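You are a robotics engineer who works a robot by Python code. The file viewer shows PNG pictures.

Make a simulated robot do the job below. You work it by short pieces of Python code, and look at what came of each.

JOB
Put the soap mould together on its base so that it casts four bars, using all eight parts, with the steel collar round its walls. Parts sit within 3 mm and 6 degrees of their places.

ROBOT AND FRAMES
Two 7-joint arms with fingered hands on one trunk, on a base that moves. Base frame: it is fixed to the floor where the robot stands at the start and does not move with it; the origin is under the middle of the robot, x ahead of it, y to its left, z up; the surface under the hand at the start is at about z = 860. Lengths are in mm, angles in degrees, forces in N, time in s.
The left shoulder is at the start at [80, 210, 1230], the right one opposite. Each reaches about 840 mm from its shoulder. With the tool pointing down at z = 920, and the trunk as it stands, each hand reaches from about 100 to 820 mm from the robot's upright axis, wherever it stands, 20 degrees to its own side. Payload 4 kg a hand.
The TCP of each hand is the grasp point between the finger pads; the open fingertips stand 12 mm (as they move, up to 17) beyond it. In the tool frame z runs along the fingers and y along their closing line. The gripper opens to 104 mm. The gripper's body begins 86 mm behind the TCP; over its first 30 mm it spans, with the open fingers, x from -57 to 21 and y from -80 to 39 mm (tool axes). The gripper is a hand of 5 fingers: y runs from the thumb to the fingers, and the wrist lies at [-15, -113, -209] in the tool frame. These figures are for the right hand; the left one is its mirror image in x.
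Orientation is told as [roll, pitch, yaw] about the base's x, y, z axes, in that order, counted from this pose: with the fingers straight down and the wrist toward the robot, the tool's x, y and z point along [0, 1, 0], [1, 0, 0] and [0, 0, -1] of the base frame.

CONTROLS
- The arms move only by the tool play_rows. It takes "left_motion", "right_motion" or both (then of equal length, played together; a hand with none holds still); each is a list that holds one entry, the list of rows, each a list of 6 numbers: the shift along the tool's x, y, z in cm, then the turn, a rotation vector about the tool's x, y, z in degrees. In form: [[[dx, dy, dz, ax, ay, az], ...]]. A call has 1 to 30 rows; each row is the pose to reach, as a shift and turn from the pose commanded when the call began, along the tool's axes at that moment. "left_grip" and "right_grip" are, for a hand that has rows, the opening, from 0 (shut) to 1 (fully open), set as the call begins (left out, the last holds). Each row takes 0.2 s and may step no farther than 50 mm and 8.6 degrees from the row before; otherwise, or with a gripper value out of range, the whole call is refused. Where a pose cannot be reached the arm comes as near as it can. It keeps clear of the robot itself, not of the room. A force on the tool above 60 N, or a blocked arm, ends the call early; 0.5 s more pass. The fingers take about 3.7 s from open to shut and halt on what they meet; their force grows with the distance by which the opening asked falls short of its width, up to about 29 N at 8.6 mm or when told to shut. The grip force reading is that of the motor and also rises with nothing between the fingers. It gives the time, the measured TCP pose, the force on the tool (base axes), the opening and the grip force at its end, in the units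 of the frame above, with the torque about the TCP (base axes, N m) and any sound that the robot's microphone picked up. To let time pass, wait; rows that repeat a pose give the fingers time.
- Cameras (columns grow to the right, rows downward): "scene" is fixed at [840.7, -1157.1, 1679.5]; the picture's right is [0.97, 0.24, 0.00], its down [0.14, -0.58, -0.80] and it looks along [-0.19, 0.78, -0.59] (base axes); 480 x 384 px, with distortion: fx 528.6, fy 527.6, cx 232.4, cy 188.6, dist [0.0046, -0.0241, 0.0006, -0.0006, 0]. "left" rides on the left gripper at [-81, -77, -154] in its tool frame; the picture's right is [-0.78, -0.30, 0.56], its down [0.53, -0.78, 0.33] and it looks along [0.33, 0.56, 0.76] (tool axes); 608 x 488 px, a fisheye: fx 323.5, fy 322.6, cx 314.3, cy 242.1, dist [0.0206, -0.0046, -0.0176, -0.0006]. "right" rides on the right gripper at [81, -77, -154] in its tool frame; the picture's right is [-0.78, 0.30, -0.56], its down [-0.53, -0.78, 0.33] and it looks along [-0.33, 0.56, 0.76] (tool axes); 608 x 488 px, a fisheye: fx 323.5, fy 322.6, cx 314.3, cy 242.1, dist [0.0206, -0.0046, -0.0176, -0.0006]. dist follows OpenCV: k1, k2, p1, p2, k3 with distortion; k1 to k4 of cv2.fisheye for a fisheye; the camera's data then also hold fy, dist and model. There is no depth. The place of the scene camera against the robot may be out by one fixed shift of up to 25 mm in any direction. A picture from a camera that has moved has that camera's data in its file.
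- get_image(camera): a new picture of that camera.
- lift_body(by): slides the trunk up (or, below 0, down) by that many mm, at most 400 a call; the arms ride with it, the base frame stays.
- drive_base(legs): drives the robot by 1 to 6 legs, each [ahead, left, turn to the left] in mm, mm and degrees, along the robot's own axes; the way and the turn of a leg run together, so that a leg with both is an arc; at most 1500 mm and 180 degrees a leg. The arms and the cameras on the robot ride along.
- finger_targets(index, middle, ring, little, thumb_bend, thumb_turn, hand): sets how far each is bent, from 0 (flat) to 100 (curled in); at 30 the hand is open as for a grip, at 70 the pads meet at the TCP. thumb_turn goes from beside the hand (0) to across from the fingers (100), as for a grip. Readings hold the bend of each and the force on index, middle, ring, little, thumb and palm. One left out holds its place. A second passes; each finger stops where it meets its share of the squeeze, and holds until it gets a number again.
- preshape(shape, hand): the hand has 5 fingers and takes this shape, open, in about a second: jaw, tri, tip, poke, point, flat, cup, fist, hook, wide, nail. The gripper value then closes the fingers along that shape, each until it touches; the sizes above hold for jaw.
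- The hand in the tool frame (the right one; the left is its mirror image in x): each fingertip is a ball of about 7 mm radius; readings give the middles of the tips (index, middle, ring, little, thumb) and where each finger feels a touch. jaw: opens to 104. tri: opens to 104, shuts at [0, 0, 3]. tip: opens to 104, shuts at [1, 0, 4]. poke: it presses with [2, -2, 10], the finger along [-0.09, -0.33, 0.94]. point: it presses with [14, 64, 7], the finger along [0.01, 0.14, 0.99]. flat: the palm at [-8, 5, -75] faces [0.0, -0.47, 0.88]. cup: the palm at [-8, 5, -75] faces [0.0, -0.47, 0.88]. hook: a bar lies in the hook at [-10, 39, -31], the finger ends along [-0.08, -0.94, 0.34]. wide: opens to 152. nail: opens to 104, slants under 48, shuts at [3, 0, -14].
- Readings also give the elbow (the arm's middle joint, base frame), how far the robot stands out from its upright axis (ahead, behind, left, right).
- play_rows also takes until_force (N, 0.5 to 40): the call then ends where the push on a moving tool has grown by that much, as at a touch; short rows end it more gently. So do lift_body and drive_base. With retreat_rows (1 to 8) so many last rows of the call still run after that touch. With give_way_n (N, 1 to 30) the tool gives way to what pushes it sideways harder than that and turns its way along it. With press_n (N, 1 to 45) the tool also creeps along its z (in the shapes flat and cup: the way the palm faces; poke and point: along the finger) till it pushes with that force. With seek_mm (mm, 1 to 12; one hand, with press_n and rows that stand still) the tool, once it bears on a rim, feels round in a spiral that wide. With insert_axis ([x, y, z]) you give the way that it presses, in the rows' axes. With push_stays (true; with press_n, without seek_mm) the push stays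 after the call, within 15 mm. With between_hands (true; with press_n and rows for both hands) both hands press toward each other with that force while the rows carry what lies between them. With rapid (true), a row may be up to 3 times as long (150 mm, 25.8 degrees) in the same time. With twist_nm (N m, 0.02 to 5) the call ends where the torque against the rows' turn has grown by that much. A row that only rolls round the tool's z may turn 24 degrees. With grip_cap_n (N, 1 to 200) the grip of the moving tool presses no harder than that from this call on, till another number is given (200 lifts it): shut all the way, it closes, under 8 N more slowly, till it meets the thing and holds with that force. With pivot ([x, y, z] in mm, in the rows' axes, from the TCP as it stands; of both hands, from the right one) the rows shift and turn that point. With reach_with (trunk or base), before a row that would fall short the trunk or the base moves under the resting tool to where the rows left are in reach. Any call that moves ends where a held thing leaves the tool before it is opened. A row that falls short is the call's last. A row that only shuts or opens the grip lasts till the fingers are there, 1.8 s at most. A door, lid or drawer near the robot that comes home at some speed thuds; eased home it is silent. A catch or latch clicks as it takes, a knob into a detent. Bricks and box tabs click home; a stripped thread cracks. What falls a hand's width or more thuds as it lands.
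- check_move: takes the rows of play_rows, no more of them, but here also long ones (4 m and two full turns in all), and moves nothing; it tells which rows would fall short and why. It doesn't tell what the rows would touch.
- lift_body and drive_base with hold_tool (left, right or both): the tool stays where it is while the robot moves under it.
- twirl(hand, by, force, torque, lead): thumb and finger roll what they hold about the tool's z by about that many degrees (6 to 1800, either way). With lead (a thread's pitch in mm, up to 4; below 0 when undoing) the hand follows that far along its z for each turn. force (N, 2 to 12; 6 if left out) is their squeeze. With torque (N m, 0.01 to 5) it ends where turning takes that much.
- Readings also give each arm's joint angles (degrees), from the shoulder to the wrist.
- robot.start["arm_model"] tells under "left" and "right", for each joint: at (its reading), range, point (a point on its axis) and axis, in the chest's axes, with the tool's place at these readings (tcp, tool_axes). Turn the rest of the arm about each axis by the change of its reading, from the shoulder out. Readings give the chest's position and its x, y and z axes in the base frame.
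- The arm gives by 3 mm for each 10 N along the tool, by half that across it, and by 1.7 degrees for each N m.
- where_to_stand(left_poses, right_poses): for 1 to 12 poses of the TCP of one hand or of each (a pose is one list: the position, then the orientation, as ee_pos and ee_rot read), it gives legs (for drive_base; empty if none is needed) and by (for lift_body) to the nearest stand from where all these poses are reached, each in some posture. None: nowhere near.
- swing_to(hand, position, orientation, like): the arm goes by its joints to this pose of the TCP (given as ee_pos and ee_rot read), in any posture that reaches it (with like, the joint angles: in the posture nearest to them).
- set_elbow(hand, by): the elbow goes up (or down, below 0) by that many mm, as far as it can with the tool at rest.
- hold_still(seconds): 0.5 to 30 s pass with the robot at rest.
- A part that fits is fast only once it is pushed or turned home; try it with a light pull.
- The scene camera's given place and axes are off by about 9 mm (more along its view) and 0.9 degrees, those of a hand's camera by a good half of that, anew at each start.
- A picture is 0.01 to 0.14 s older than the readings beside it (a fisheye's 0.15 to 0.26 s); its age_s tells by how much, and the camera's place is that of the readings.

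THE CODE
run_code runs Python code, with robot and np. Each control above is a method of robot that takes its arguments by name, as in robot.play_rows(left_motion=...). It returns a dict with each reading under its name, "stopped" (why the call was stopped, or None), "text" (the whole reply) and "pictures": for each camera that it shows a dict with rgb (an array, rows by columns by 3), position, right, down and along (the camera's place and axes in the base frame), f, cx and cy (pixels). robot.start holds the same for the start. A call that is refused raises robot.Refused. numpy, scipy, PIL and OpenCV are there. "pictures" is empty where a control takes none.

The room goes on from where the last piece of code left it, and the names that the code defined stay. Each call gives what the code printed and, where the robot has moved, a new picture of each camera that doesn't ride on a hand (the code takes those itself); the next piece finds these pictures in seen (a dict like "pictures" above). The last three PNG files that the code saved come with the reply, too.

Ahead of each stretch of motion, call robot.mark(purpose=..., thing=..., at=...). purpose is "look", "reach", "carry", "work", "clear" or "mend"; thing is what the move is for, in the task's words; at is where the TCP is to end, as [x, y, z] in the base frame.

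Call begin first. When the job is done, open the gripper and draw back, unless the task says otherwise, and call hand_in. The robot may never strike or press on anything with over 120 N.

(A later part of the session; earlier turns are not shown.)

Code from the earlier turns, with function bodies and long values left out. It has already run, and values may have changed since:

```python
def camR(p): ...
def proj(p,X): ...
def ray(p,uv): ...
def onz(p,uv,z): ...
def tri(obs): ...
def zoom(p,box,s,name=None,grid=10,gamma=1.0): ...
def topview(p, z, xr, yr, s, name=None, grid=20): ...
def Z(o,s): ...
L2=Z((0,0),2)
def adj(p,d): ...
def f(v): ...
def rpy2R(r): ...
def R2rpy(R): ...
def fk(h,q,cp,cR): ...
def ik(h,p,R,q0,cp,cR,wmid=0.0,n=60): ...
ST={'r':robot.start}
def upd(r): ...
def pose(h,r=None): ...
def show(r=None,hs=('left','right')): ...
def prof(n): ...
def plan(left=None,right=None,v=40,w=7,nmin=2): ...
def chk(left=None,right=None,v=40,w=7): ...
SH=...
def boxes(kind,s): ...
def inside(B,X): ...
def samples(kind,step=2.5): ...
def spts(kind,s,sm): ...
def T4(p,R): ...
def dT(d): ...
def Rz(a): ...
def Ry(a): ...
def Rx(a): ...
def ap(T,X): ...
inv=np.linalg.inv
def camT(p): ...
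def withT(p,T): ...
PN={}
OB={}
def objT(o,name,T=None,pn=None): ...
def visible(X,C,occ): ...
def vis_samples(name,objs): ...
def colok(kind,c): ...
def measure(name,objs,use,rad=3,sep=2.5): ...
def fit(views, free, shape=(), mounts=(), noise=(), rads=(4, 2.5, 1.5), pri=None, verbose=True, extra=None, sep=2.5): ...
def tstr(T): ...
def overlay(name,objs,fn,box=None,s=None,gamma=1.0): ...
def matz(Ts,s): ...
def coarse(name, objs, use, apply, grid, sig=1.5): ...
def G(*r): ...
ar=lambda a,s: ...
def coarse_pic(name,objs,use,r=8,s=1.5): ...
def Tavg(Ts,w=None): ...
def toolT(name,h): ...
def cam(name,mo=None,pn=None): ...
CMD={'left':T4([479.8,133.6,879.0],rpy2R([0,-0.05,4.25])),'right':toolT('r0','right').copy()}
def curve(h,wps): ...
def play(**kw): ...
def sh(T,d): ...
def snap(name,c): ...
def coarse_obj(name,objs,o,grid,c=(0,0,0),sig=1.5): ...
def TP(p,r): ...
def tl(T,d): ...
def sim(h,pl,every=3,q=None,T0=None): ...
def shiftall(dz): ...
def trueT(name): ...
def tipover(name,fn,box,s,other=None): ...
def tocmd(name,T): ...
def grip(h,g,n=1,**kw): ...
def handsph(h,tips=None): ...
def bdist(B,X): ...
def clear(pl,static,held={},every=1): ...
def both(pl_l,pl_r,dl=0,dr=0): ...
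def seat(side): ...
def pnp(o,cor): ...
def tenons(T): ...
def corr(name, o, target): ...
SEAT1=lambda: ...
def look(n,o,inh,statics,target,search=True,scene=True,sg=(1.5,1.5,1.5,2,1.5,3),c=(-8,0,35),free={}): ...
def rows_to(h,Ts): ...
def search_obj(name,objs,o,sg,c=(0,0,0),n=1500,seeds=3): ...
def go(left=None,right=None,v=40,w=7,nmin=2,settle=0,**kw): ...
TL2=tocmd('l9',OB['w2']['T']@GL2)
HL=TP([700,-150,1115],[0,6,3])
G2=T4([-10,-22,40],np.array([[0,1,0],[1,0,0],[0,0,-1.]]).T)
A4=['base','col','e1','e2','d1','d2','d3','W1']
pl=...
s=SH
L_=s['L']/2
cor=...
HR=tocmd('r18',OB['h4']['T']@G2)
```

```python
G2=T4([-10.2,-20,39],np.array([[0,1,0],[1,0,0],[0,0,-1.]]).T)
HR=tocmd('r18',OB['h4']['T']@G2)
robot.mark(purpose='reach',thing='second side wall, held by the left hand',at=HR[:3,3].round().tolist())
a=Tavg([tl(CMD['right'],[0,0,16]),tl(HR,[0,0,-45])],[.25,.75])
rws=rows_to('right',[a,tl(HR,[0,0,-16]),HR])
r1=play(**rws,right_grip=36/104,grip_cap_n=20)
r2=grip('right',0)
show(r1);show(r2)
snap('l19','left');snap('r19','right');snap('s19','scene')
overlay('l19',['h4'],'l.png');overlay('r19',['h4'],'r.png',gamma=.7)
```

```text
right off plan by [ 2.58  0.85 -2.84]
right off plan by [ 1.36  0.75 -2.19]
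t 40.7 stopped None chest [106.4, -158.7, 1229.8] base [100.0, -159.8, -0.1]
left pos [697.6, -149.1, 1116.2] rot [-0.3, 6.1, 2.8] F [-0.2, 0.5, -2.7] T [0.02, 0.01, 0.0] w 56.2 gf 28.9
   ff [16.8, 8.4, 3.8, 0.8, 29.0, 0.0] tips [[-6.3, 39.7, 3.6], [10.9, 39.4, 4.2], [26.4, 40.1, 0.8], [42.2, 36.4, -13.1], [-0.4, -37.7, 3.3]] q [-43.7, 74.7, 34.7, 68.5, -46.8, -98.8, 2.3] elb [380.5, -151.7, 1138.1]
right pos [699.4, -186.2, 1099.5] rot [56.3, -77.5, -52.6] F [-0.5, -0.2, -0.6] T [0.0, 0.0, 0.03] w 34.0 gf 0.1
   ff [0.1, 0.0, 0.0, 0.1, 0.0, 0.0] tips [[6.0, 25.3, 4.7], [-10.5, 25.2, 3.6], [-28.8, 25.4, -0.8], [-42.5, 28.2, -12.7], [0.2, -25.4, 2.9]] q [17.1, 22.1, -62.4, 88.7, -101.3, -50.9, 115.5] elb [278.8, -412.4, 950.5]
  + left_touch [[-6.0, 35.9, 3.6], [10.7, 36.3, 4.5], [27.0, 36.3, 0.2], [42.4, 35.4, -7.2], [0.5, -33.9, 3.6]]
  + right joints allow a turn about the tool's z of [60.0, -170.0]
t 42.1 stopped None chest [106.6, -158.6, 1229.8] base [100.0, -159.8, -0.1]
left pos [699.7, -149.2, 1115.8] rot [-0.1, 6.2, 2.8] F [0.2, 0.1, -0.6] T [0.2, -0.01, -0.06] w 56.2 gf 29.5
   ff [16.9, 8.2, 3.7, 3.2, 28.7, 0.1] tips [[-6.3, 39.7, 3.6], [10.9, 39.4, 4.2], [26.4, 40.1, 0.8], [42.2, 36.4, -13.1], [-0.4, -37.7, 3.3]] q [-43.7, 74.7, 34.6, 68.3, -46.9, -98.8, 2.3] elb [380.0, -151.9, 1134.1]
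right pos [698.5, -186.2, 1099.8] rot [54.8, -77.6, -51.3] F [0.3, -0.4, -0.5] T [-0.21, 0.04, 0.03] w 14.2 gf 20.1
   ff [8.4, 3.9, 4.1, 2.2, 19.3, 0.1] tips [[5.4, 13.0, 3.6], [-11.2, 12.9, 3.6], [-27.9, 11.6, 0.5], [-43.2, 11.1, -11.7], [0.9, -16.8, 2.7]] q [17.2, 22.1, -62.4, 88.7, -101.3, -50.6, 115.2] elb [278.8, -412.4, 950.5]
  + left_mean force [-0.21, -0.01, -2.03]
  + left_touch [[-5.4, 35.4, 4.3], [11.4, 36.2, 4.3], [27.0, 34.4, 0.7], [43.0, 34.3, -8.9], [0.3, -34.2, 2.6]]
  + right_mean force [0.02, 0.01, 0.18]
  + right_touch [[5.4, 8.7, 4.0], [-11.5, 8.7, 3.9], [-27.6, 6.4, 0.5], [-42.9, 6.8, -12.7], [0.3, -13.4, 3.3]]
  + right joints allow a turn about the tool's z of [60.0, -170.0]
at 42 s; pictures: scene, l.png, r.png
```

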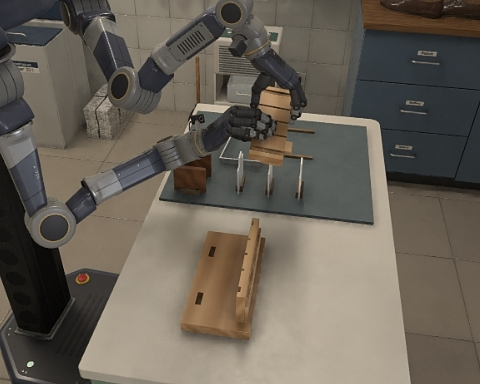

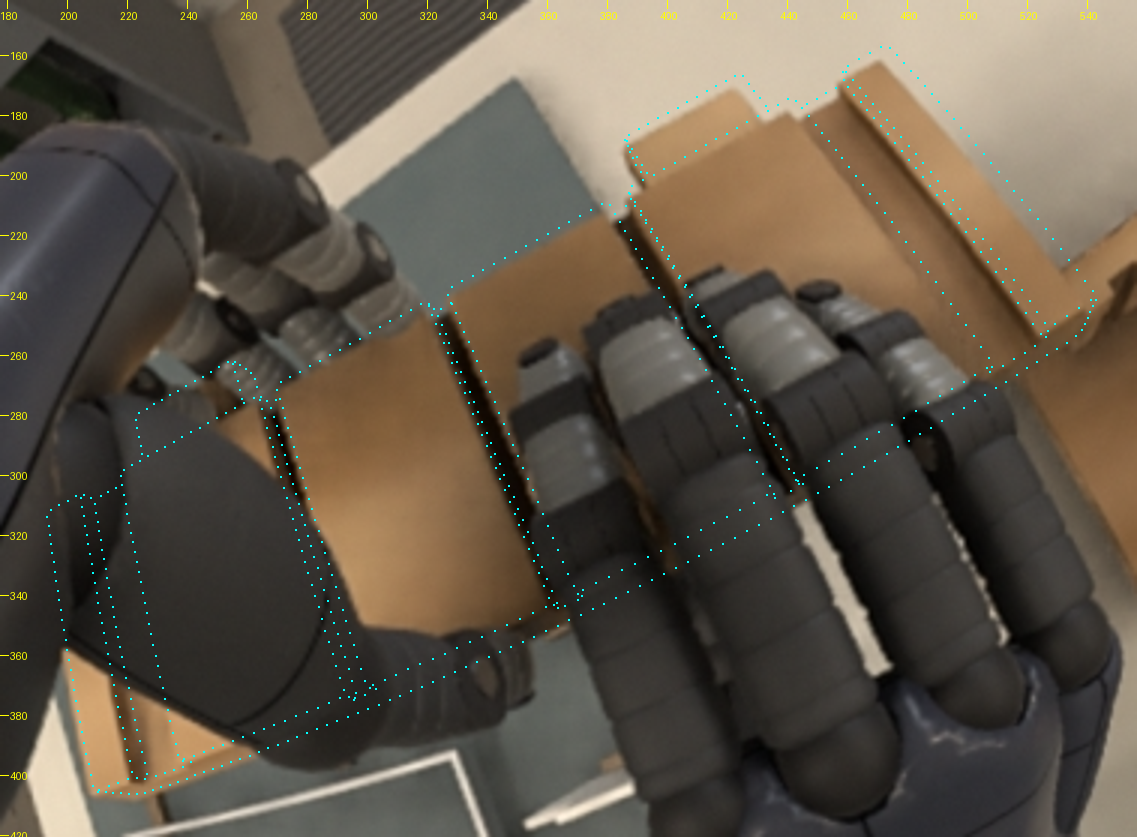

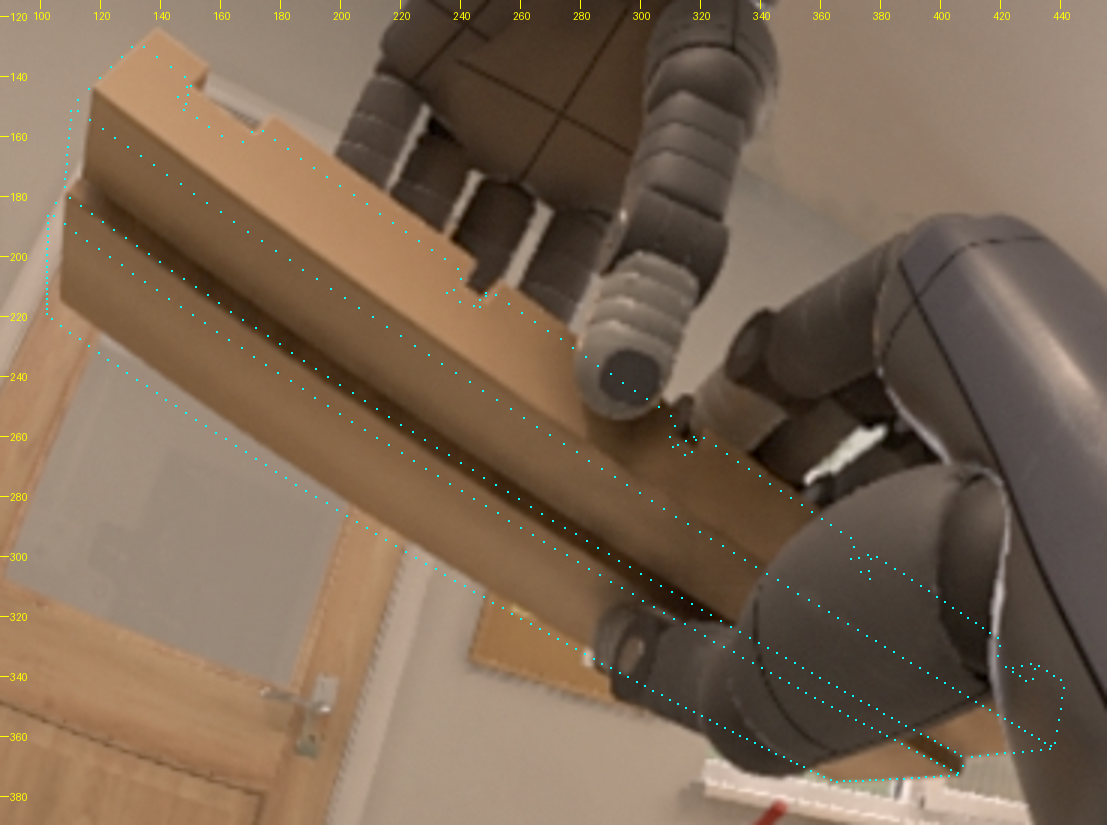

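```python
robot.mark(purpose='clear',thing='second side wall, now in the right hand',at=[560,170,1130])
grip('left',88/104);show()
snap('l20','left');snap('r20','right');snap('s20','scene')
OB['h5']=dict(kind='wall',T=OB['h4']['T'].copy())
print(search_obj('r20',['h5'],'h5',[2,2,2,1.5,2,2.5],(-8,0,35),800));fit({'r20':['h5']},{'h5':[5]*6},verbose=False)
print(coarse_pic('l20',['h5'],['h5'],5,1))
fit({'l20':['h5'],'r20':['h5'],'s20':['h5']},{'h5':[5]*6},noise=['l20','r20'])
OB['w2R']=dict(kind='wall',hand='right',T=inv(trueT('r20'))@OB['h5']['T']);print('tool vs planned',tstr(inv(G2)@inv(OB['w2R']['T'])))
SEAT2=lambda:OB['base']['T']@seat(-1)
TR=SEAT2()@inv(OB['w2R']['T']);print(TR[:3,3],R2rpy(TR[:3,:3]))
pl=both(plan(left=[tl(CMD['left'],[0,0,-75]),([620,40,1190],[0,0,0]),([540,200,1120],[0,0,0])],v=35),plan(right=[([690,-330,1110],Tavg([CMD['right'],TR],[.6,.4])[:3,:3]),(TR[:3,3]+[5,5,170],Tavg([CMD['right'],TR],[.08,.92])[:3,:3]),sh(TR,[0,0,42])],v=26,w=5),0,3)
clear(pl,A4,{'right':'w2R'});sim('left',pl);sim('right',pl,2);print(robot.check_move(**pl)['text'])
overlay('r20',['h5'],'r.png',gamma=.7)
```

```text
left off plan by [-0.04  0.65  0.9 ]
t 43.4 stopped None chest [106.6, -158.6, 1229.8] base [100.0, -159.8, -0.1]
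left pos [699.7, -149.2, 1116.0] rot [-0.2, 6.2, 2.8] F [-0.2, -0.2, -0.5] T [-0.01, 0.02, -0.01] w 93.0 gf 0.1
   ff [0.0, 0.0, 0.0, 0.0, 0.0, 0.0] tips [[-5.7, 47.9, 5.7], [10.8, 51.1, 3.6], [27.0, 52.0, 0.6], [42.5, 49.9, -16.0], [-0.4, -53.2, 2.8]] q [-43.6, 74.8, 34.8, 68.4, -46.8, -98.8, 2.3] elb [380.0, -151.9, 1134.1]
right pos [698.4, -186.6, 1099.9] rot [55.7, -77.4, -52.0] F [0.5, -0.8, 0.3] T [-0.04, 0.04, -0.01] w 13.6 gf 20.1
   ff [9.8, 3.2, 3.8, 0.5, 19.4, 0.1] tips [[5.4, 13.0, 3.6], [-11.2, 12.9, 3.6], [-27.2, 10.3, 1.4], [-41.8, 9.8, -12.1], [0.9, -16.8, 2.7]] q [17.1, 22.1, -62.4, 88.7, -101.3, -50.7, 115.4] elb [278.8, -412.4, 950.5]
  + left_mean force [-0.04, -0.23, -0.08]
  + right_mean force [-0.15, 0.36, 0.3]
  + right_touch [[7.0, 9.2, 3.9], [-10.4, 8.5, 4.0], [-26.5, 6.3, 0.5], [-42.2, 4.9, -11.4], [0.6, -11.7, 2.8]]
  + left joints allow a turn about the tool's z of [110.0, -70.0]
11.47346898314112
(array([-3.,  0., -4.,  0.,  0.,  0.]), np.float64(9.30123518796775), np.float64(5.323562928516404))
l20/h5:330@0.14 r20/h5:281@0.10 s20/h5:157@0.17
h5 [ 736.81 -165.34 1108.53] eul[ 14.98 -83.47   2.3 ] d [-2.74  0.34 -0.45  0.1  -0.   -0.02] sd [0.57 0.52 0.46 0.11 0.13 0.1 ]
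noise l20 [-1.86  0.73 -1.43 -0.01 -0.04  0.03]
noise r20 [ 0.52 -2.69  0.52  0.01  0.04  0.04]
tool vs planned [-0.61  0.46  0.71] eul[ 0.69  0.22 -4.65]
[ 621.77 -446.37  919.97] [0.33 0.71 8.6 ]
0: L[ 700. -149. 1124.] R[ 697. -187. 1102.] hands 13 | left-w2R -2 | right-e1 35 | w2R-W1 122
1: L[ 700. -144. 1147.] R[ 697. -187. 1102.] hands 22 | left-w2R 12 | right-e1 35 | w2R-W1 122
2: L[ 694. -124. 1172.] R[ 697. -187. 1102.] hands 49 | left-w2R 28 | right-e1 35 | w2R-W1 122
3: L[ 682.  -95. 1185.] R[ 697. -192. 1102.] hands 84 | left-w2R 33 | right-e1 43 | w2R-W1 120
4: L[ 668.  -65. 1190.] R[ 696. -207. 1103.] hands 128 | left-w2R 34 | right-e1 64 | w2R-W1 116
5: L[ 654.  -34. 1189.] R[ 695. -227. 1104.] hands 144 | left-w2R 66 | right-e1 93 | w2R-W1 114
6: L[ 640.   -3. 1186.] R[ 693. -247. 1105.] hands 171 | left-w2R 110 | right-e1 123 | w2R-W1 112
7: L[ 625.   27. 1180.] R[ 691. -266. 1105.] hands 207 | left-w2R 157 | right-W1 137 | w2R-W1 111
8: L[ 611.   57. 1172.] R[ 688. -284. 1105.] hands 234 | left-w2R 203 | right-W1 133 | w2R-W1 109
9: L[ 596.   87. 1163.] R[ 685. -302. 1105.] hands 255 | left-d1 246 | right-W1 132 | w2R-W1 108
10: L[ 582.  116. 1154.] R[ 682. -319. 1105.] hands 282 | left-col 251 | right-W1 133 | w2R-W1 108
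11: L[ 567.  145. 1143.] R[ 678. -335. 1105.] hands 315 | left-col 242 | right-W1 134 | w2R-W1 107
12: L[ 554.  172. 1132.] R[ 674. -350. 1104.] hands 349 | left-col 234 | right-W1 135 | w2R-W1 104
13: L[ 544.  193. 1123.] R[ 669. -363. 1103.] hands 379 | left-col 226 | right-W1 137 | w2R-W1 101
14: L[ 540.  200. 1120.] R[ 663. -376. 1101.] hands 397 | left-col 222 | right-W1 138 | w2R-W1 99
15: L[ 540.  200. 1120.] R[ 657. -388. 1100.] hands 407 | left-col 222 | right-W1 140 | w2R-W1 97
16: L[ 540.  200. 1120.] R[ 651. -399. 1096.] hands 417 | left-col 222 | right-W1 141 | w2R-W1 96
17: L[ 540.  200. 1120.] R[ 645. -409. 1088.] hands 427 | left-col 222 | right-W1 135 | w2R-W1 92
18: L[ 540.  200. 1120.] R[ 639. -420. 1076.] hands 438 | left-col 222 | right-W1 125 | w2R-W1 85
19: L[ 540.  200. 1120.] R[ 633. -430. 1057.] hands 449 | left-col 222 | right-W1 109 | w2R-W1 76
20: L[ 540.  200. 1120.] R[ 628. -438. 1034.] hands 459 | left-col 222 | right-W1 91 | w2R-W1 68
21: L[ 540.  200. 1120.] R[ 625. -442. 1010.] hands 467 | left-col 222 | right-W1 75 | w2R-W1 67
22: L[ 540.  200. 1120.] R[ 623. -445.  986.] hands 475 | left-col 222 | right-W1 62 | w2R-base 51
23: L[ 540.  200. 1120.] R[ 622. -446.  968.] hands 480 | left-col 222 | right-W1 53 | w2R-base 33
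24: L[ 540.  200. 1120.] R[ 622. -446.  962.] hands 482 | left-col 222 | right-W1 49 | w2R-base 27
left 2 tcp [ 694. -124. 1172.] q [ -41.   82.   33.   67.  -49. -103.   -2.] e 0.0 elb [ 399. -147. 1169.] wr [ 600. -113. 1391.]
left 5 tcp [ 654.  -34. 1189.] q [ -39.   81.   38.   86.  -52. -109.  -21.] e 0.0 elb [ 405. -140. 1167.] wr [ 549.  -21. 1403.]
left 8 tcp [ 611.   57. 1172.] q [ -35.   82.   46.  101.  -55. -111.  -42.] e 0.0 elb [ 417. -126. 1172.] wr [ 500.   71. 1383.]
left 11 tcp [ 567.  145. 1143.] q [ -27.   85.   58.  109.  -57. -111.  -64.] e 0.0 elb [ 441.  -96. 1195.] wr [ 454.  160. 1352.]
left 14 tcp [ 540.  200. 1120.] q [ -20.   90.   67.  111.  -59. -108.  -79.] e 0.0 elb [ 459.  -64. 1223.] wr [ 427.  215. 1329.]
left 17 tcp [ 540.  200. 1120.] q [ -21.   95.   70.  111.  -63. -104.  -81.] e 0.0 elb [ 455.  -73. 1247.] wr [ 427.  215. 1329.]
left 20 tcp [ 540.  200. 1120.] q [ -22.   97.   72.  111.  -66. -102.  -83.] e 0.0 elb [ 452.  -77. 1262.] wr [ 427.  215. 1329.]
left 23 tcp [ 540.  200. 1120.] q [ -22.   98.   72.  111.  -66. -101.  -83.] e 0.0 elb [ 451.  -77. 1263.] wr [ 427.  215. 1329.]
left 24 tcp [ 540.  200. 1120.] q [ -22.   98.   72.  111.  -66. -101.  -83.] e 0.0 elb [ 451.  -77. 1263.] wr [ 427.  215. 1329.]
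right 1 tcp [ 697. -187. 1102.] q [  18.   22.  -62.   89. -102.  -51.  116.] e 0.0 elb [ 279. -415.  949.] wr [ 476. -198. 1013.]
right 3 tcp [ 697. -192. 1102.] q [  19.   21.  -62.   90. -100.  -48.  114.] e 0.0 elb [ 273. -416.  947.] wr [ 474. -204. 1018.]
right 5 tcp [ 695. -227. 1104.] q [ 26.  16. -59. 100. -86. -35.  97.] e 0.2 elb [ 240. -413.  938.] wr [ 463. -245. 1051.]
right 7 tcp [ 691. -266. 1105.] q [ 35.  15. -57. 110. -50. -30.  62.] e 0.0 elb [ 229. -418.  937.] wr [ 454. -291. 1091.]
right 9 tcp [ 685. -302. 1105.] q [ 46.  22. -63. 116. -19. -40.  41.] e 0.2 elb [ 244. -455.  949.] wr [ 450. -332. 1130.]
right 11 tcp [ 678. -335. 1105.] q [ 53.  33. -63. 118.   2. -52.  33.] e 0.0 elb [ 263. -500.  972.] wr [ 451. -369. 1168.]
right 13 tcp [ 669. -363. 1103.] q [ 56.  42. -61. 118.  19. -62.  28.] e 0.0 elb [ 279. -538. 1002.] wr [ 456. -401. 1203.]
right 15 tcp [ 657. -388. 1100.] q [ 58.  51. -58. 116.  32. -71.  25.] e 0.0 elb [ 291. -566. 1032.] wr [ 464. -426. 1234.]
right 17 tcp [ 645. -409. 1088.] q [ 59.  56. -56. 112.  43. -79.  21.] e 0.0 elb [ 297. -583. 1054.] wr [ 477. -448. 1253.]
right 19 tcp [ 633. -430. 1057.] q [ 60.  58. -57. 107.  48. -83.  17.] e 0.0 elb [ 293. -590. 1061.] wr [ 494. -466. 1248.]
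right 21 tcp [ 625. -442. 1010.] q [ 62.  55. -61. 103.  48. -83.  12.] e 0.0 elb [ 282. -587. 1050.] wr [ 508. -476. 1214.]
right 23 tcp [ 622. -446.  968.] q [ 64.  51. -65. 101.  46. -80.   9.] e 0.0 elb [ 269. -579. 1034.] wr [ 514. -479. 1178.]
right 24 tcp [ 622. -446.  962.] q [ 64.  50. -65. 100.  45. -80.   9.] e 0.1 elb [ 267. -577. 1032.] wr [ 515. -479. 1172.]
every row is in reach
left fingertips at the last pose, as now bent (base frame): [[587.0, 195.0, 1115.0], [590.0, 212.0, 1116.0], [591.0, 228.0, 1120.0], [590.0, 243.0, 1136.0], [486.0, 200.0, 1117.0]]
right fingertips at the last pose, as now bent (base frame): [[634.0, -440.0, 957.0], [636.0, -456.0, 957.0], [637.0, -472.0, 960.0], [638.0, -487.0, 973.0], [605.0, -448.0, 958.0]]
at 43 s; pictures: scene, r.png
```

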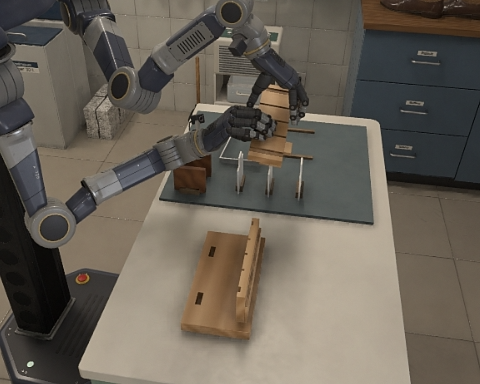

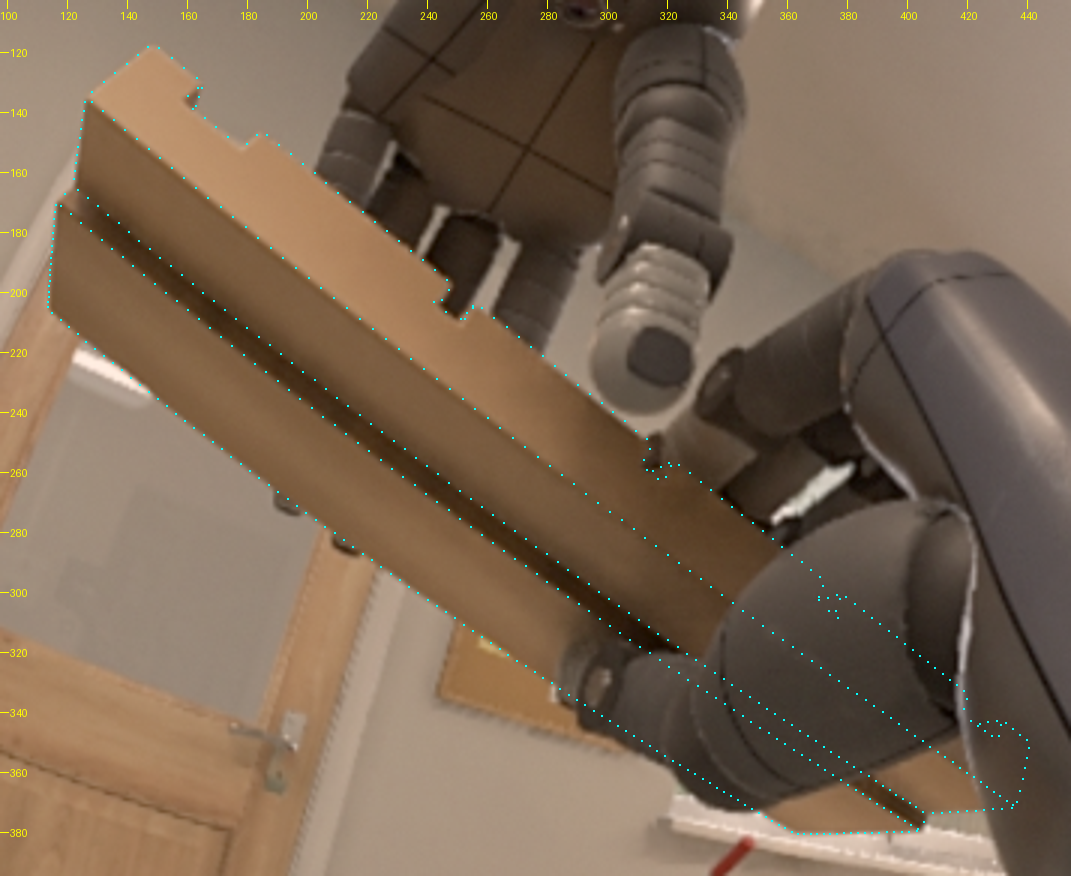

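```python
for park in [([500,240,1020],[0,-15,0]),([480,280,1020],[0,-15,-15]),([450,330,1030],[0,-20,0]),([520,300,1020],[0,-20,-25])]:
    print(park);sim('left',plan(left=[tl(CMD['left'],[0,0,-80]),([620,70,1190],[0,-5,0]),park],v=35),5)
```

```text
([500, 240, 1020], [0, -15, 0])
left 4 tcp [ 674.  -65. 1192.] q [ -40.   81.   35.   80.  -50. -106.  -14.] e 0.0 elb [ 403. -142. 1168.] wr [ 567.  -53. 1404.]
left 9 tcp [ 604.   79. 1152.] q [ -35.   77.   50.  109.  -48. -108.  -48.] e 0.0 elb [ 412. -124. 1150.] wr [ 470.   93. 1348.]
left 14 tcp [ 529.  198. 1060.] q [ -20.   74.   79.  124.  -30. -110.  -83.] e 0.0 elb [ 447.  -62. 1145.] wr [ 373.  213. 1240.]
left 17 tcp [ 500.  240. 1020.] q [ -10.   73.   90.  122.  -23. -112.  -96.] e 0.0 elb [ 462.  -13. 1139.] wr [ 336.  255. 1193.]
([480, 280, 1020], [0, -15, -15])
left 4 tcp [ 674.  -64. 1192.] q [ -39.   81.   35.   80.  -50. -106.  -14.] e 0.0 elb [ 403. -142. 1168.] wr [ 566.  -52. 1404.]
left 9 tcp [ 603.   83. 1155.] q [ -33.   79.   51.  109.  -47. -110.  -51.] e 0.0 elb [ 419. -119. 1159.] wr [ 471.  105. 1352.]
left 14 tcp [ 526.  210. 1074.] q [ -12.   88.   82.  117.  -44. -114. -101.] e 0.0 elb [ 471.  -30. 1216.] wr [ 378.  253. 1256.]
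left 18 tcp [ 480.  280. 1020.] q [  10.   94.  101.  108.  -52. -113. -129.] e 0.0 elb [ 480.   87. 1255.] wr [ 326.  337. 1193.]
([450, 330, 1030], [0, -20, 0])
left 4 tcp [ 673.  -61. 1192.] q [ -39.   81.   35.   80.  -50. -107.  -15.] e 0.0 elb [ 404. -141. 1168.] wr [ 565.  -49. 1404.]
left 9 tcp [ 598.   90. 1158.] q [ -34.   79.   50.  110.  -48. -109.  -50.] e 0.0 elb [ 418. -120. 1158.] wr [ 462.  104. 1353.]
left 14 tcp [ 516.  227. 1090.] q [ -12.   83.   77.  122.  -38. -114.  -90.] e 0.0 elb [ 470.  -25. 1190.] wr [ 355.  242. 1266.]
left 19 tcp [ 450.  330. 1030.] q [  18.   93.  102.  111.  -44. -114. -124.] e 0.0 elb [ 473.  130. 1251.] wr [ 272.  345. 1188.]
([520, 300, 1020], [0, -20, -25])
left 4 tcp [ 674.  -64. 1192.] q [ -39.   81.   35.   80.  -50. -106.  -14.] e 0.0 elb [ 403. -142. 1168.] wr [ 566.  -52. 1404.]
left 9 tcp [ 612.   87. 1155.] q [ -32.   79.   53.  107.  -44. -110.  -53.] e 0.0 elb [ 424. -113. 1161.] wr [ 477.  116. 1349.]
left 14 tcp [ 553.  224. 1074.] q [  -7.   91.   87.  108.  -43. -114. -106.] e 0.0 elb [ 478.   -2. 1234.] wr [ 402.  288. 1247.]
left 18 tcp [ 520.  300. 1020.] q [  17.   95.  106.   93.  -53. -114. -130.] e 0.0 elb [ 474.  121. 1261.] wr [ 365.  389. 1178.]
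at 43 s; pictures: none, as the robot has not moved
```

```python
for via,park in [(([670,40,1170],[0,-30,0]),([580,240,1010],[0,-35,0])),(([680,60,1150],[0,-20,0]),([620,260,990],[0,-20,0])),(([680,60,1150],[0,-35,0]),([600,280,1020],[0,-50,0]))]:
    print(park);sim('left',plan(left=[tl(CMD['left'],[0,0,-80]),via,park],v=35),4)
```

```text
([580, 240, 1010], [0, -35, 0])
left 3 tcp [ 696.  -94. 1183.] q [-41.  77.  33.  80. -46. -99.  -8.] e 0.0 elb [ 393. -145. 1145.] wr [ 566.  -83. 1383.]
left 7 tcp [ 665.   31. 1152.] q [-38.  59.  43. 112. -26. -91. -29.] e 0.0 elb [ 372. -110. 1062.] wr [ 477.   45. 1298.]
left 11 tcp [ 623.  140. 1085.] q [-29.  43.  64. 122.   7. -88. -45.] e 0.0 elb [ 347.  -58. 1004.] wr [ 417.  155. 1205.]
left 15 tcp [ 583.  234. 1015.] q [-16.  32.  79. 114.  33. -88. -61.] e 0.0 elb [328. -10. 974.] wr [ 370.  249. 1122.]
left 16 tcp [ 580.  240. 1010.] q [-15.  32.  79. 113.  34. -88. -62.] e 0.0 elb [327.  -6. 973.] wr [ 367.  255. 1116.]
([620, 260, 990], [0, -20, 0])
left 3 tcp [ 699.  -88. 1177.] q [ -40.   78.   33.   77.  -46. -100.   -8.] e 0.0 elb [ 399. -140. 1151.] wr [ 579.  -76. 1383.]
left 7 tcp [ 678.   41. 1139.] q [-34.  65.  43. 103. -31. -95. -30.] e 0.0 elb [ 396. -104. 1087.] wr [ 516.   55. 1313.]
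left 11 tcp [ 650.  155. 1069.] q [-23.  54.  59. 109. -10. -93. -47.] e 0.0 elb [ 394.  -53. 1044.] wr [ 475.  170. 1230.]
left 15 tcp [622. 253. 995.] q [ -9.  47.  69. 102.   6. -92. -63.] e 0.0 elb [ 393.    3. 1021.] wr [ 444.  268. 1153.]
left 16 tcp [620. 260. 990.] q [ -7.  47.  69. 101.   7. -92. -64.] e 0.1 elb [ 393.    8. 1019.] wr [ 442.  275. 1148.]
([600, 280, 1020], [0, -50, 0])
left 3 tcp [ 699.  -86. 1177.] q [-41.  75.  33.  82. -45. -97.  -9.] e 0.0 elb [ 391. -142. 1136.] wr [ 563.  -75. 1373.]
left 7 tcp [ 676.   45. 1143.] q [-37.  54.  46. 113. -18. -85. -30.] e 0.0 elb [ 362.  -99. 1042.] wr [ 476.   59. 1272.]
left 11 tcp [ 640.  166. 1084.] q [-26.  35.  67. 118.  24. -76. -48.] e 0.0 elb [324. -36. 980.] wr [ 416.  181. 1167.]
left 15 tcp [ 603.  273. 1024.] q [ -8.  28.  76. 104.  54. -78. -70.] e 0.0 elb [313.  15. 962.] wr [ 370.  288. 1074.]
left 16 tcp [ 600.  280. 1020.] q [ -7.  28.  76. 103.  55. -79. -72.] e 0.0 elb [315.  18. 962.] wr [ 367.  295. 1068.]
at 43 s; pictures: none, as the robot has not moved
```

```python
pl=both(plan(left=[tl(CMD['left'],[0,0,-85]),([675,55,1165],[0,-22,0]),([600,250,1000],[0,-28,0])],v=30),plan(right=[([690,-330,1110],Tavg([CMD['right'],TR],[.6,.4])[:3,:3]),(TR[:3,3]+[5,5,170],Tavg([CMD['right'],TR],[.08,.92])[:3,:3]),sh(TR,[0,0,42])],v=26,w=5),0,3)
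for k in pl:pl[k][0]+=[pl[k][0][-1]]
robot.mark(purpose='carry',thing='second side wall to the near mortises of the base',at=TR[:3,3].round().tolist())
play(**pl);show()
OB['h6']=dict(kind='wall',T=SEAT2())
INH=look('21','h6',OB['w2R']['T'],['base','W1'],SEAT2,sg=(1.5,2,1.5,3,1.5,3));print(tenons(OB['h6']['T']))
```

```text
left off plan by [-0.6  0.2 -1.1]
right off plan by [-0.77  0.87 -1.37]
t 49.5 stopped None chest [106.1, -159.3, 1228.4] base [100.0, -159.8, -0.1]
left pos [599.4, 250.2, 998.9] rot [0.0, -27.7, -0.1] F [-0.1, -0.4, -1.0] T [0.0, -0.03, -0.02] w 93.5 gf 0.2
   ff [0.0, 0.1, 0.0, 0.0, 0.0, 0.0] tips [[-6.5, 48.7, 6.2], [10.8, 51.1, 3.6], [27.0, 52.0, 0.6], [41.7, 52.0, -16.9], [-0.2, -51.9, 2.3]] q [-10.9, 41.6, 75.5, 108.1, 19.3, -92.1, -65.5] elb [372.7, -4.1, 1000.7]
right pos [621.0, -445.5, 960.6] rot [0.3, 0.6, 8.4] F [0.4, -0.7, -1.5] T [-0.04, -0.01, 0.02] w 12.9 gf 20.1
   ff [9.8, 3.7, 4.5, 0.4, 18.3, 0.1] tips [[5.0, 14.2, 3.7], [-11.2, 12.9, 3.6], [-26.4, 11.5, 0.7], [-42.3, 11.5, -11.4], [-0.2, -16.8, 3.3]] q [64.6, 50.4, -66.0, 101.4, 45.1, -79.6, 9.9] elb [264.3, -578.6, 1030.5]
  + right_touch [[6.3, 8.6, 3.5], [-11.4, 9.0, 4.2], [-27.3, 7.0, -0.8], [-42.0, 5.3, -12.1], [0.6, -12.2, 2.6]]
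  + left joints allow a turn about the tool's z of [190.0, -250.0]
  + right joints allow a turn about the tool's z of [70.0, -170.0]
r21/base:259@0.16 r21/W1:210@0.07 r21/h6:311@0.14 s21/h6:73@0.11 s21/base:127@0.16 s21/W1:76@0.08
h6 [ 630.1  -427.04  920.18] eul[-2.2   0.53  3.85] d [-0.21 -0.06  0.4   0.06 -0.01  0.07] sd [0.15 0.17 0.26 0.15 0.15 0.08]
noise r21 [-0.91 -0.11  1.18 -0.02 -0.06  0.03]
slip [ 0.01 -1.86 -1.34] eul[-2.23  0.59  0.08]
vs seat [-0.09 -1.89 38.47] eul[-2.3  0.5 -0.1]
[[-43.55 -83.62  26.86]
 [-43.5  -53.89  25.67]
 [-43.33  48.93  21.53]
 [-43.28  78.66  20.33]]
at 50 s; pictures: scene, r.png, s.png
```

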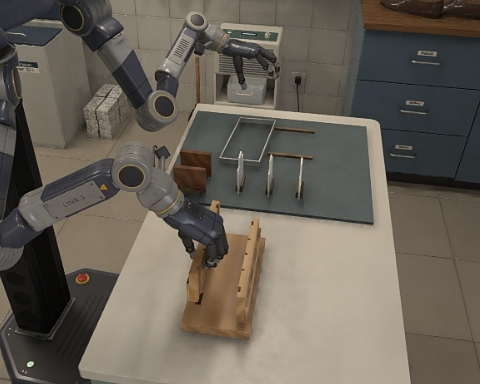

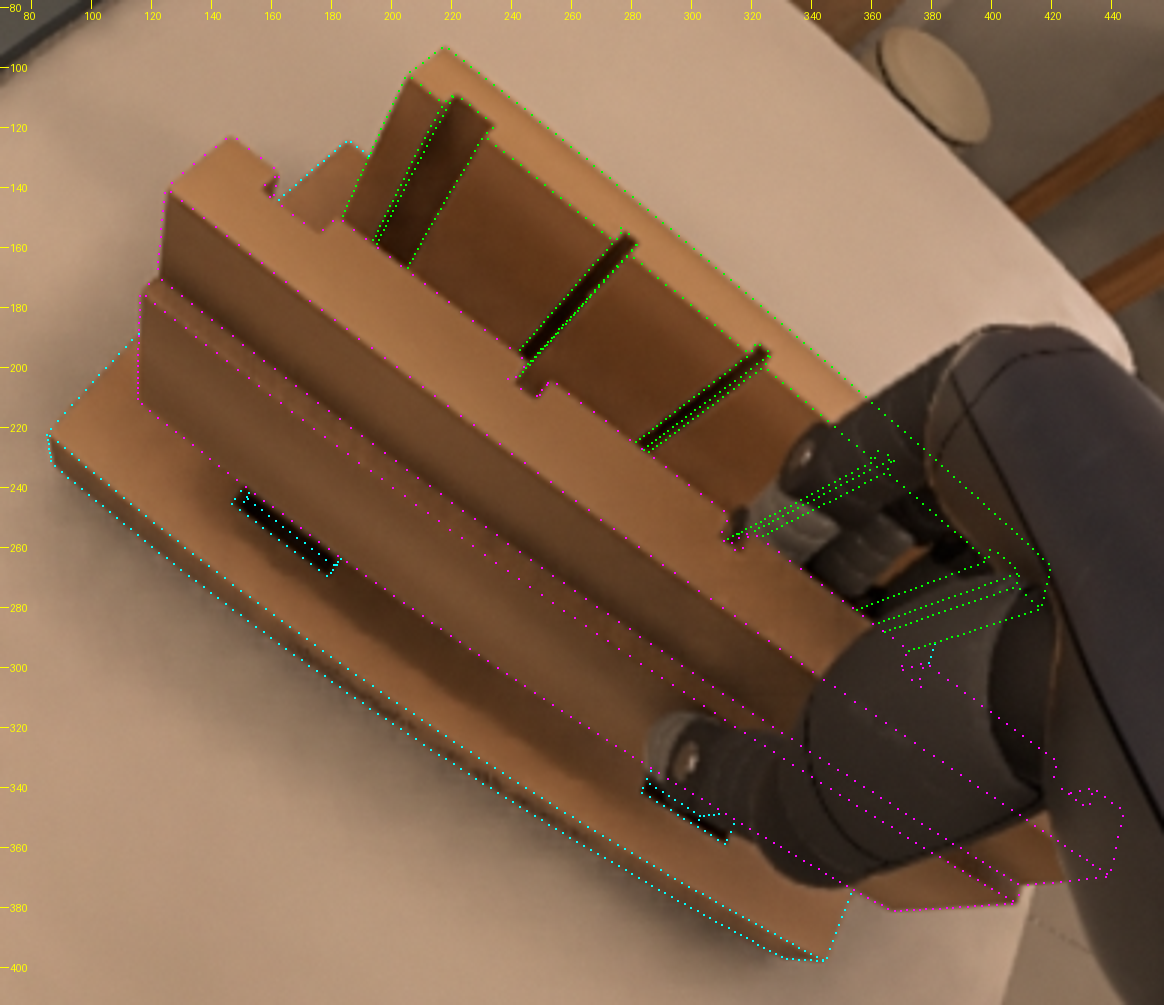

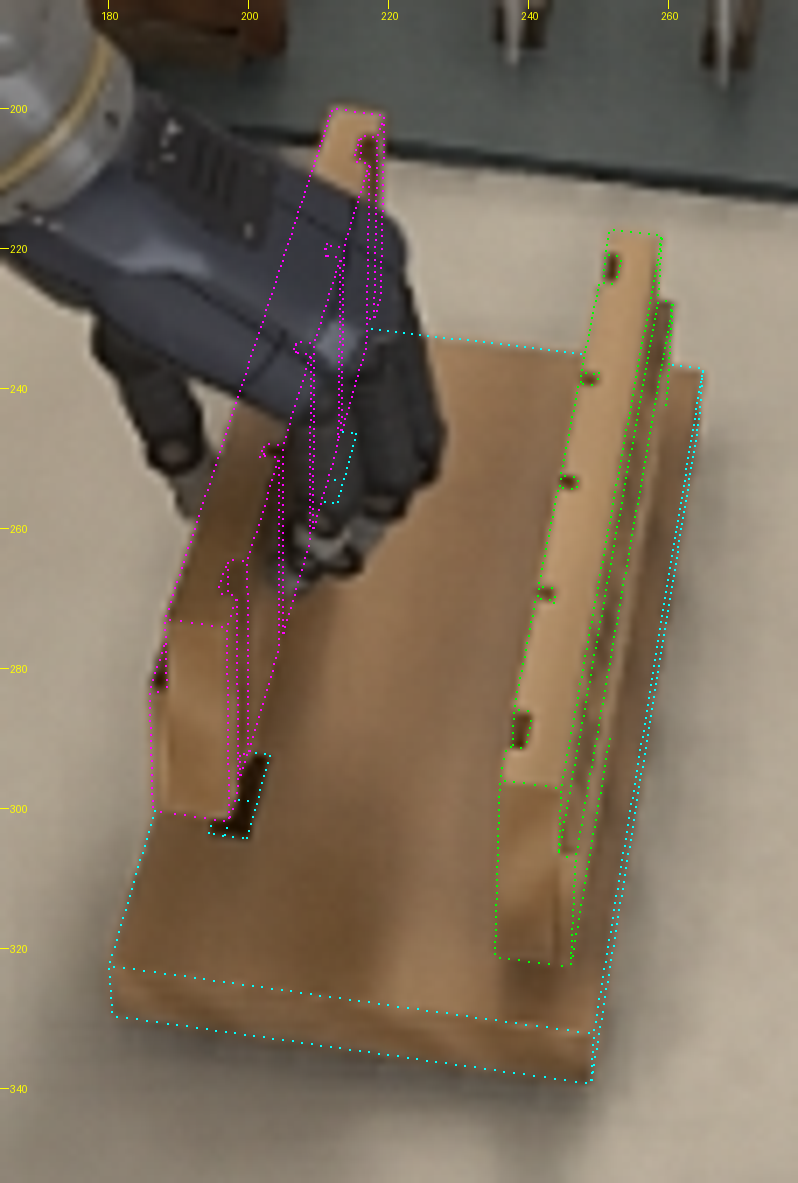

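```python
T=corr('r21','h6',SEAT2()@dT([-.2,0,17.8,0,0,0]))
go(right=[T],v=9,w=2,settle=2);show(hs=['right'])
INH=look('22','h6',INH,['base','W1'],SEAT2,sg=(.5,1,.5,1,.5,1));print(tenons(OB['h6']['T']))
```

```text
right off plan by [-0.19 -0.87  0.64]
t 50.8 stopped None chest [106.0, -159.3, 1228.4] base [100.0, -159.8, -0.1]
right pos [621.0, -446.8, 940.9] rot [2.5, 0.0, 8.3] F [0.1, 0.6, -1.5] T [-0.04, 0.0, 0.0] w 13.0 gf 20.2
   ff [9.8, 3.8, 4.4, 0.7, 18.8, 0.0] tips [[5.0, 14.2, 3.7], [-11.2, 12.9, 3.6], [-27.7, 11.0, 0.1], [-42.7, 11.2, -12.3], [-0.2, -16.8, 3.3]] q [66.6, 46.8, -66.9, 99.9, 45.1, -76.4, 7.2] elb [250.7, -569.0, 1017.0]
  + left_mean force [0.13, -0.02, -0.05]
  + right_mean force [0.18, -0.43, -2.06]
  + right_touch [[6.0, 9.2, 3.7], [-11.1, 7.4, 3.7], [-26.7, 6.8, -0.1], [-42.9, 4.3, -12.4], [-0.9, -11.9, 2.8]]
  + right joints allow a turn about the tool's z of [160.0, -170.0]
r22/base:192@0.16 r22/W1:306@0.15 r22/h6:315@0.12 s22/h6:76@0.22 s22/base:127@0.19 s22/W1:73@0.09
h6 [ 630.38 -426.    900.75] eul[0.16 0.05 3.79] d [-0.02  0.1   0.09  0.19 -0.04  0.14] sd [0.15 0.16 0.26 0.15 0.14 0.09]
noise r22 [-0.51  0.5   1.25 -0.03  0.01  0.06]
slip [-0.   -0.05 -0.01] eul[ 0.    0.01 -0.01]
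vs seat [ 0.27 -0.92 19.05] eul[ 0.06  0.02 -0.15]
[[-43.15 -82.08   4.01]
 [-43.07 -52.33   4.04]
 [-42.79  50.58   4.14]
 [-42.71  80.33   4.17]]
at 51 s; pictures: scene, r.png, s.png
```

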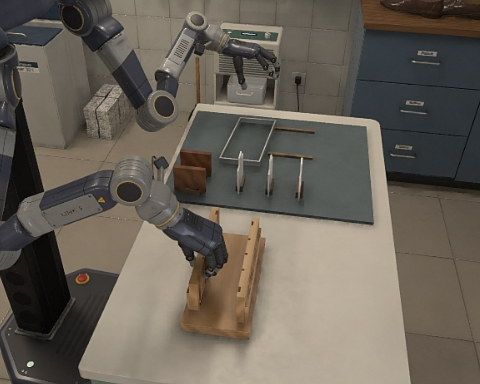

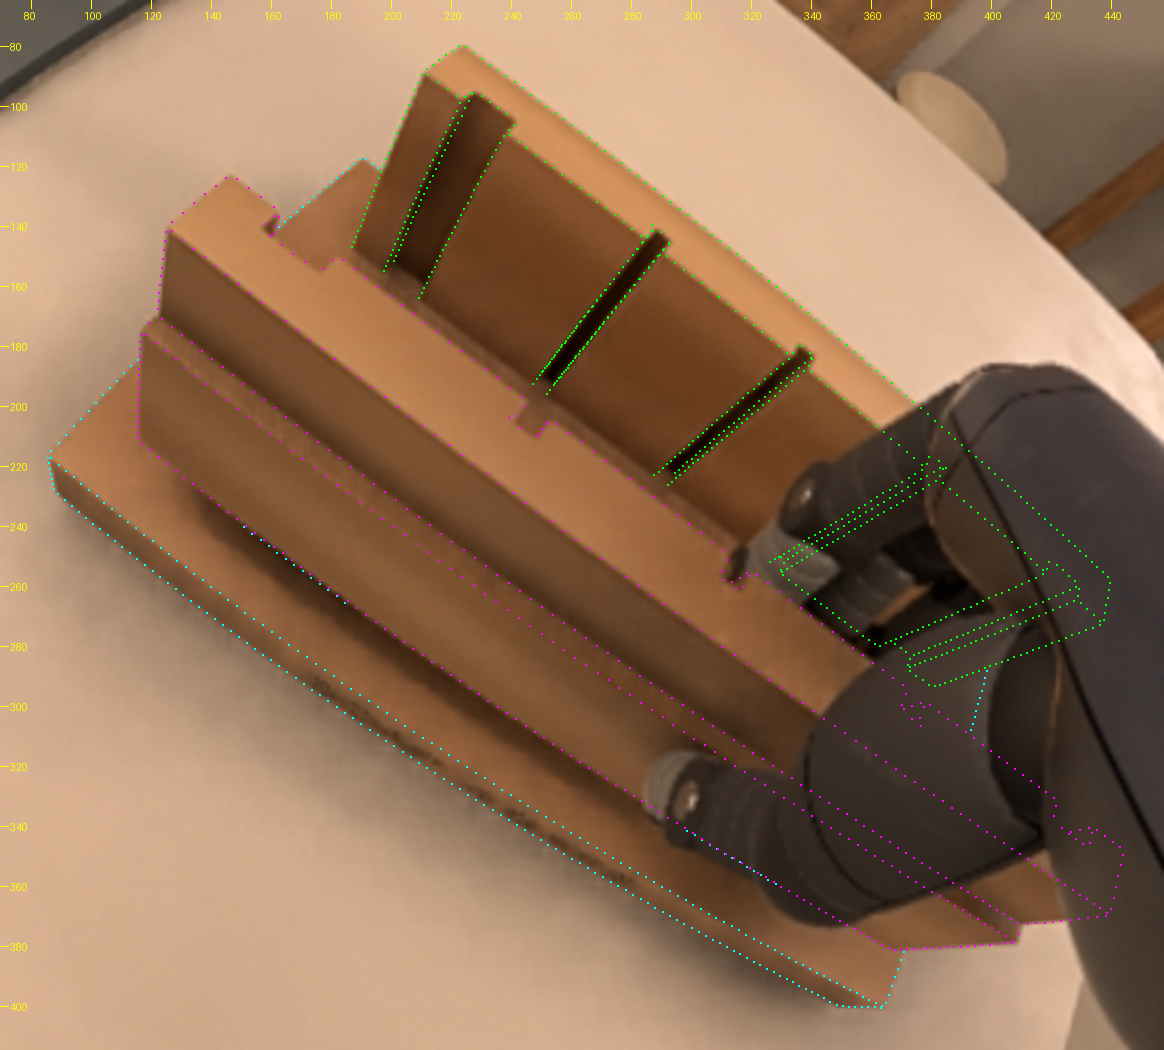

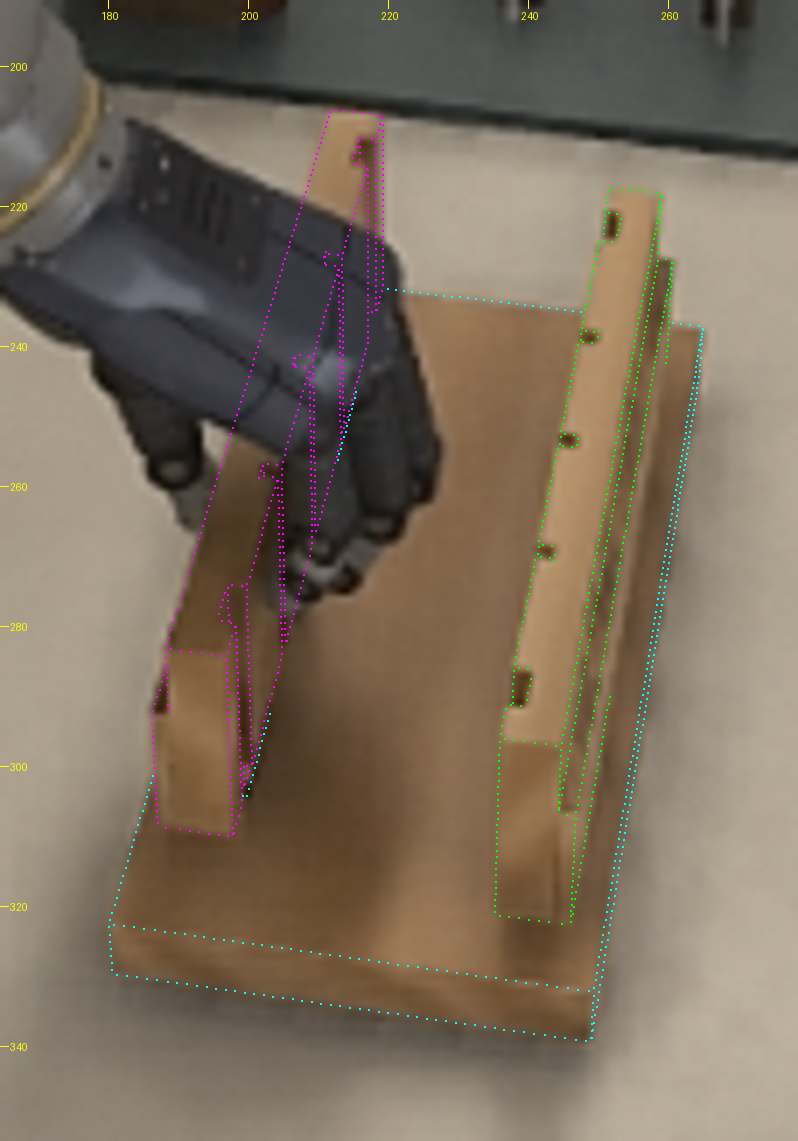

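```python
T=corr('r22','h6',SEAT2()@dT([-.15,0.1,0,0,0,0]))
robot.mark(purpose='work',thing='second side wall into the near mortises',at=T[:3,3].round().tolist())
play(**rows_to('right',[sh(T,[0,0,z]) for z in(17.5,15.5,13.5,11,7,3,0,-2.5,-4.5)]),until_force=7);show(hs=['right'])
INH=look('23','h6',INH,['base','W1'],SEAT2,sg=(.7,1,1,1.5,1,1.5));print(tenons(OB['h6']['T']))
```

```text
right reset; off plan by [-0.19  0.11  2.99]
STOPPED stopped in row 9 (right hand): the force on the tool changed by as much as was asked; the commanded pose now lies on the row's line, as far along as the tool got
t 53.3 stopped stopped in row 9 (right hand): the force on the tool changed by as much as was asked; the commanded pose now lies on the row's line, as far along as the tool got chest [105.6, -159.3, 1228.3] base [100.0, -159.8, -0.1]
right pos [620.5, -444.9, 919.8] rot [2.4, 0.0, 8.7] F [-0.8, -0.8, 0.3] T [-0.02, 0.08, -0.03] w 13.1 gf 19.8
   ff [11.2, 3.4, 3.3, 0.8, 18.7, 0.0] tips [[6.6, 13.5, 4.1], [-11.2, 12.9, 3.6], [-28.5, 12.2, 0.4], [-42.7, 11.2, -12.3], [-0.2, -16.8, 3.3]] q [67.3, 44.1, -68.4, 98.8, 43.1, -74.1, 5.5] elb [245.2, -563.5, 1008.0]
  + right_touch [[6.4, 9.0, 3.4], [-10.0, 6.7, 3.5], [-28.2, 7.3, 0.0], [-42.1, 4.1, -13.1], [-1.1, -12.3, 3.6]]
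  + right joints allow a turn about the tool's z of [80.0, -170.0]
  + stopped in row 9 (right hand) the force on the tool changed by as much as was asked; the commanded pose now lies on the row's line, as far along as the tool got
r23/base:180@0.20 r23/W1:283@0.16 r23/h6:255@0.12 s23/h6:76@0.11 s23/base:122@0.22 s23/W1:74@0.10
h6 [ 629.91 -424.92  881.69] eul[-0.08  0.14  4.11] d [ 0.61 -0.28  0.44 -0.26 -0.77 -0.12] sd [0.25 0.17 0.3  0.18 0.24 0.1 ]
noise r23 [-0.67  0.96  0.57 -0.03  0.02  0.07]
slip [-0.11 -0.47  0.76] eul[-0.13  0.05  0.07]
vs seat [-0.11  0.16 -0.01] eul[-0.18  0.11  0.16]
[[-43.1  -81.11 -14.7 ]
 [-43.18 -51.36 -14.8 ]
 [-43.47  51.55 -15.12]
 [-43.55  81.3  -15.21]]
at 53 s; pictures: scene, r.png, s.png
```

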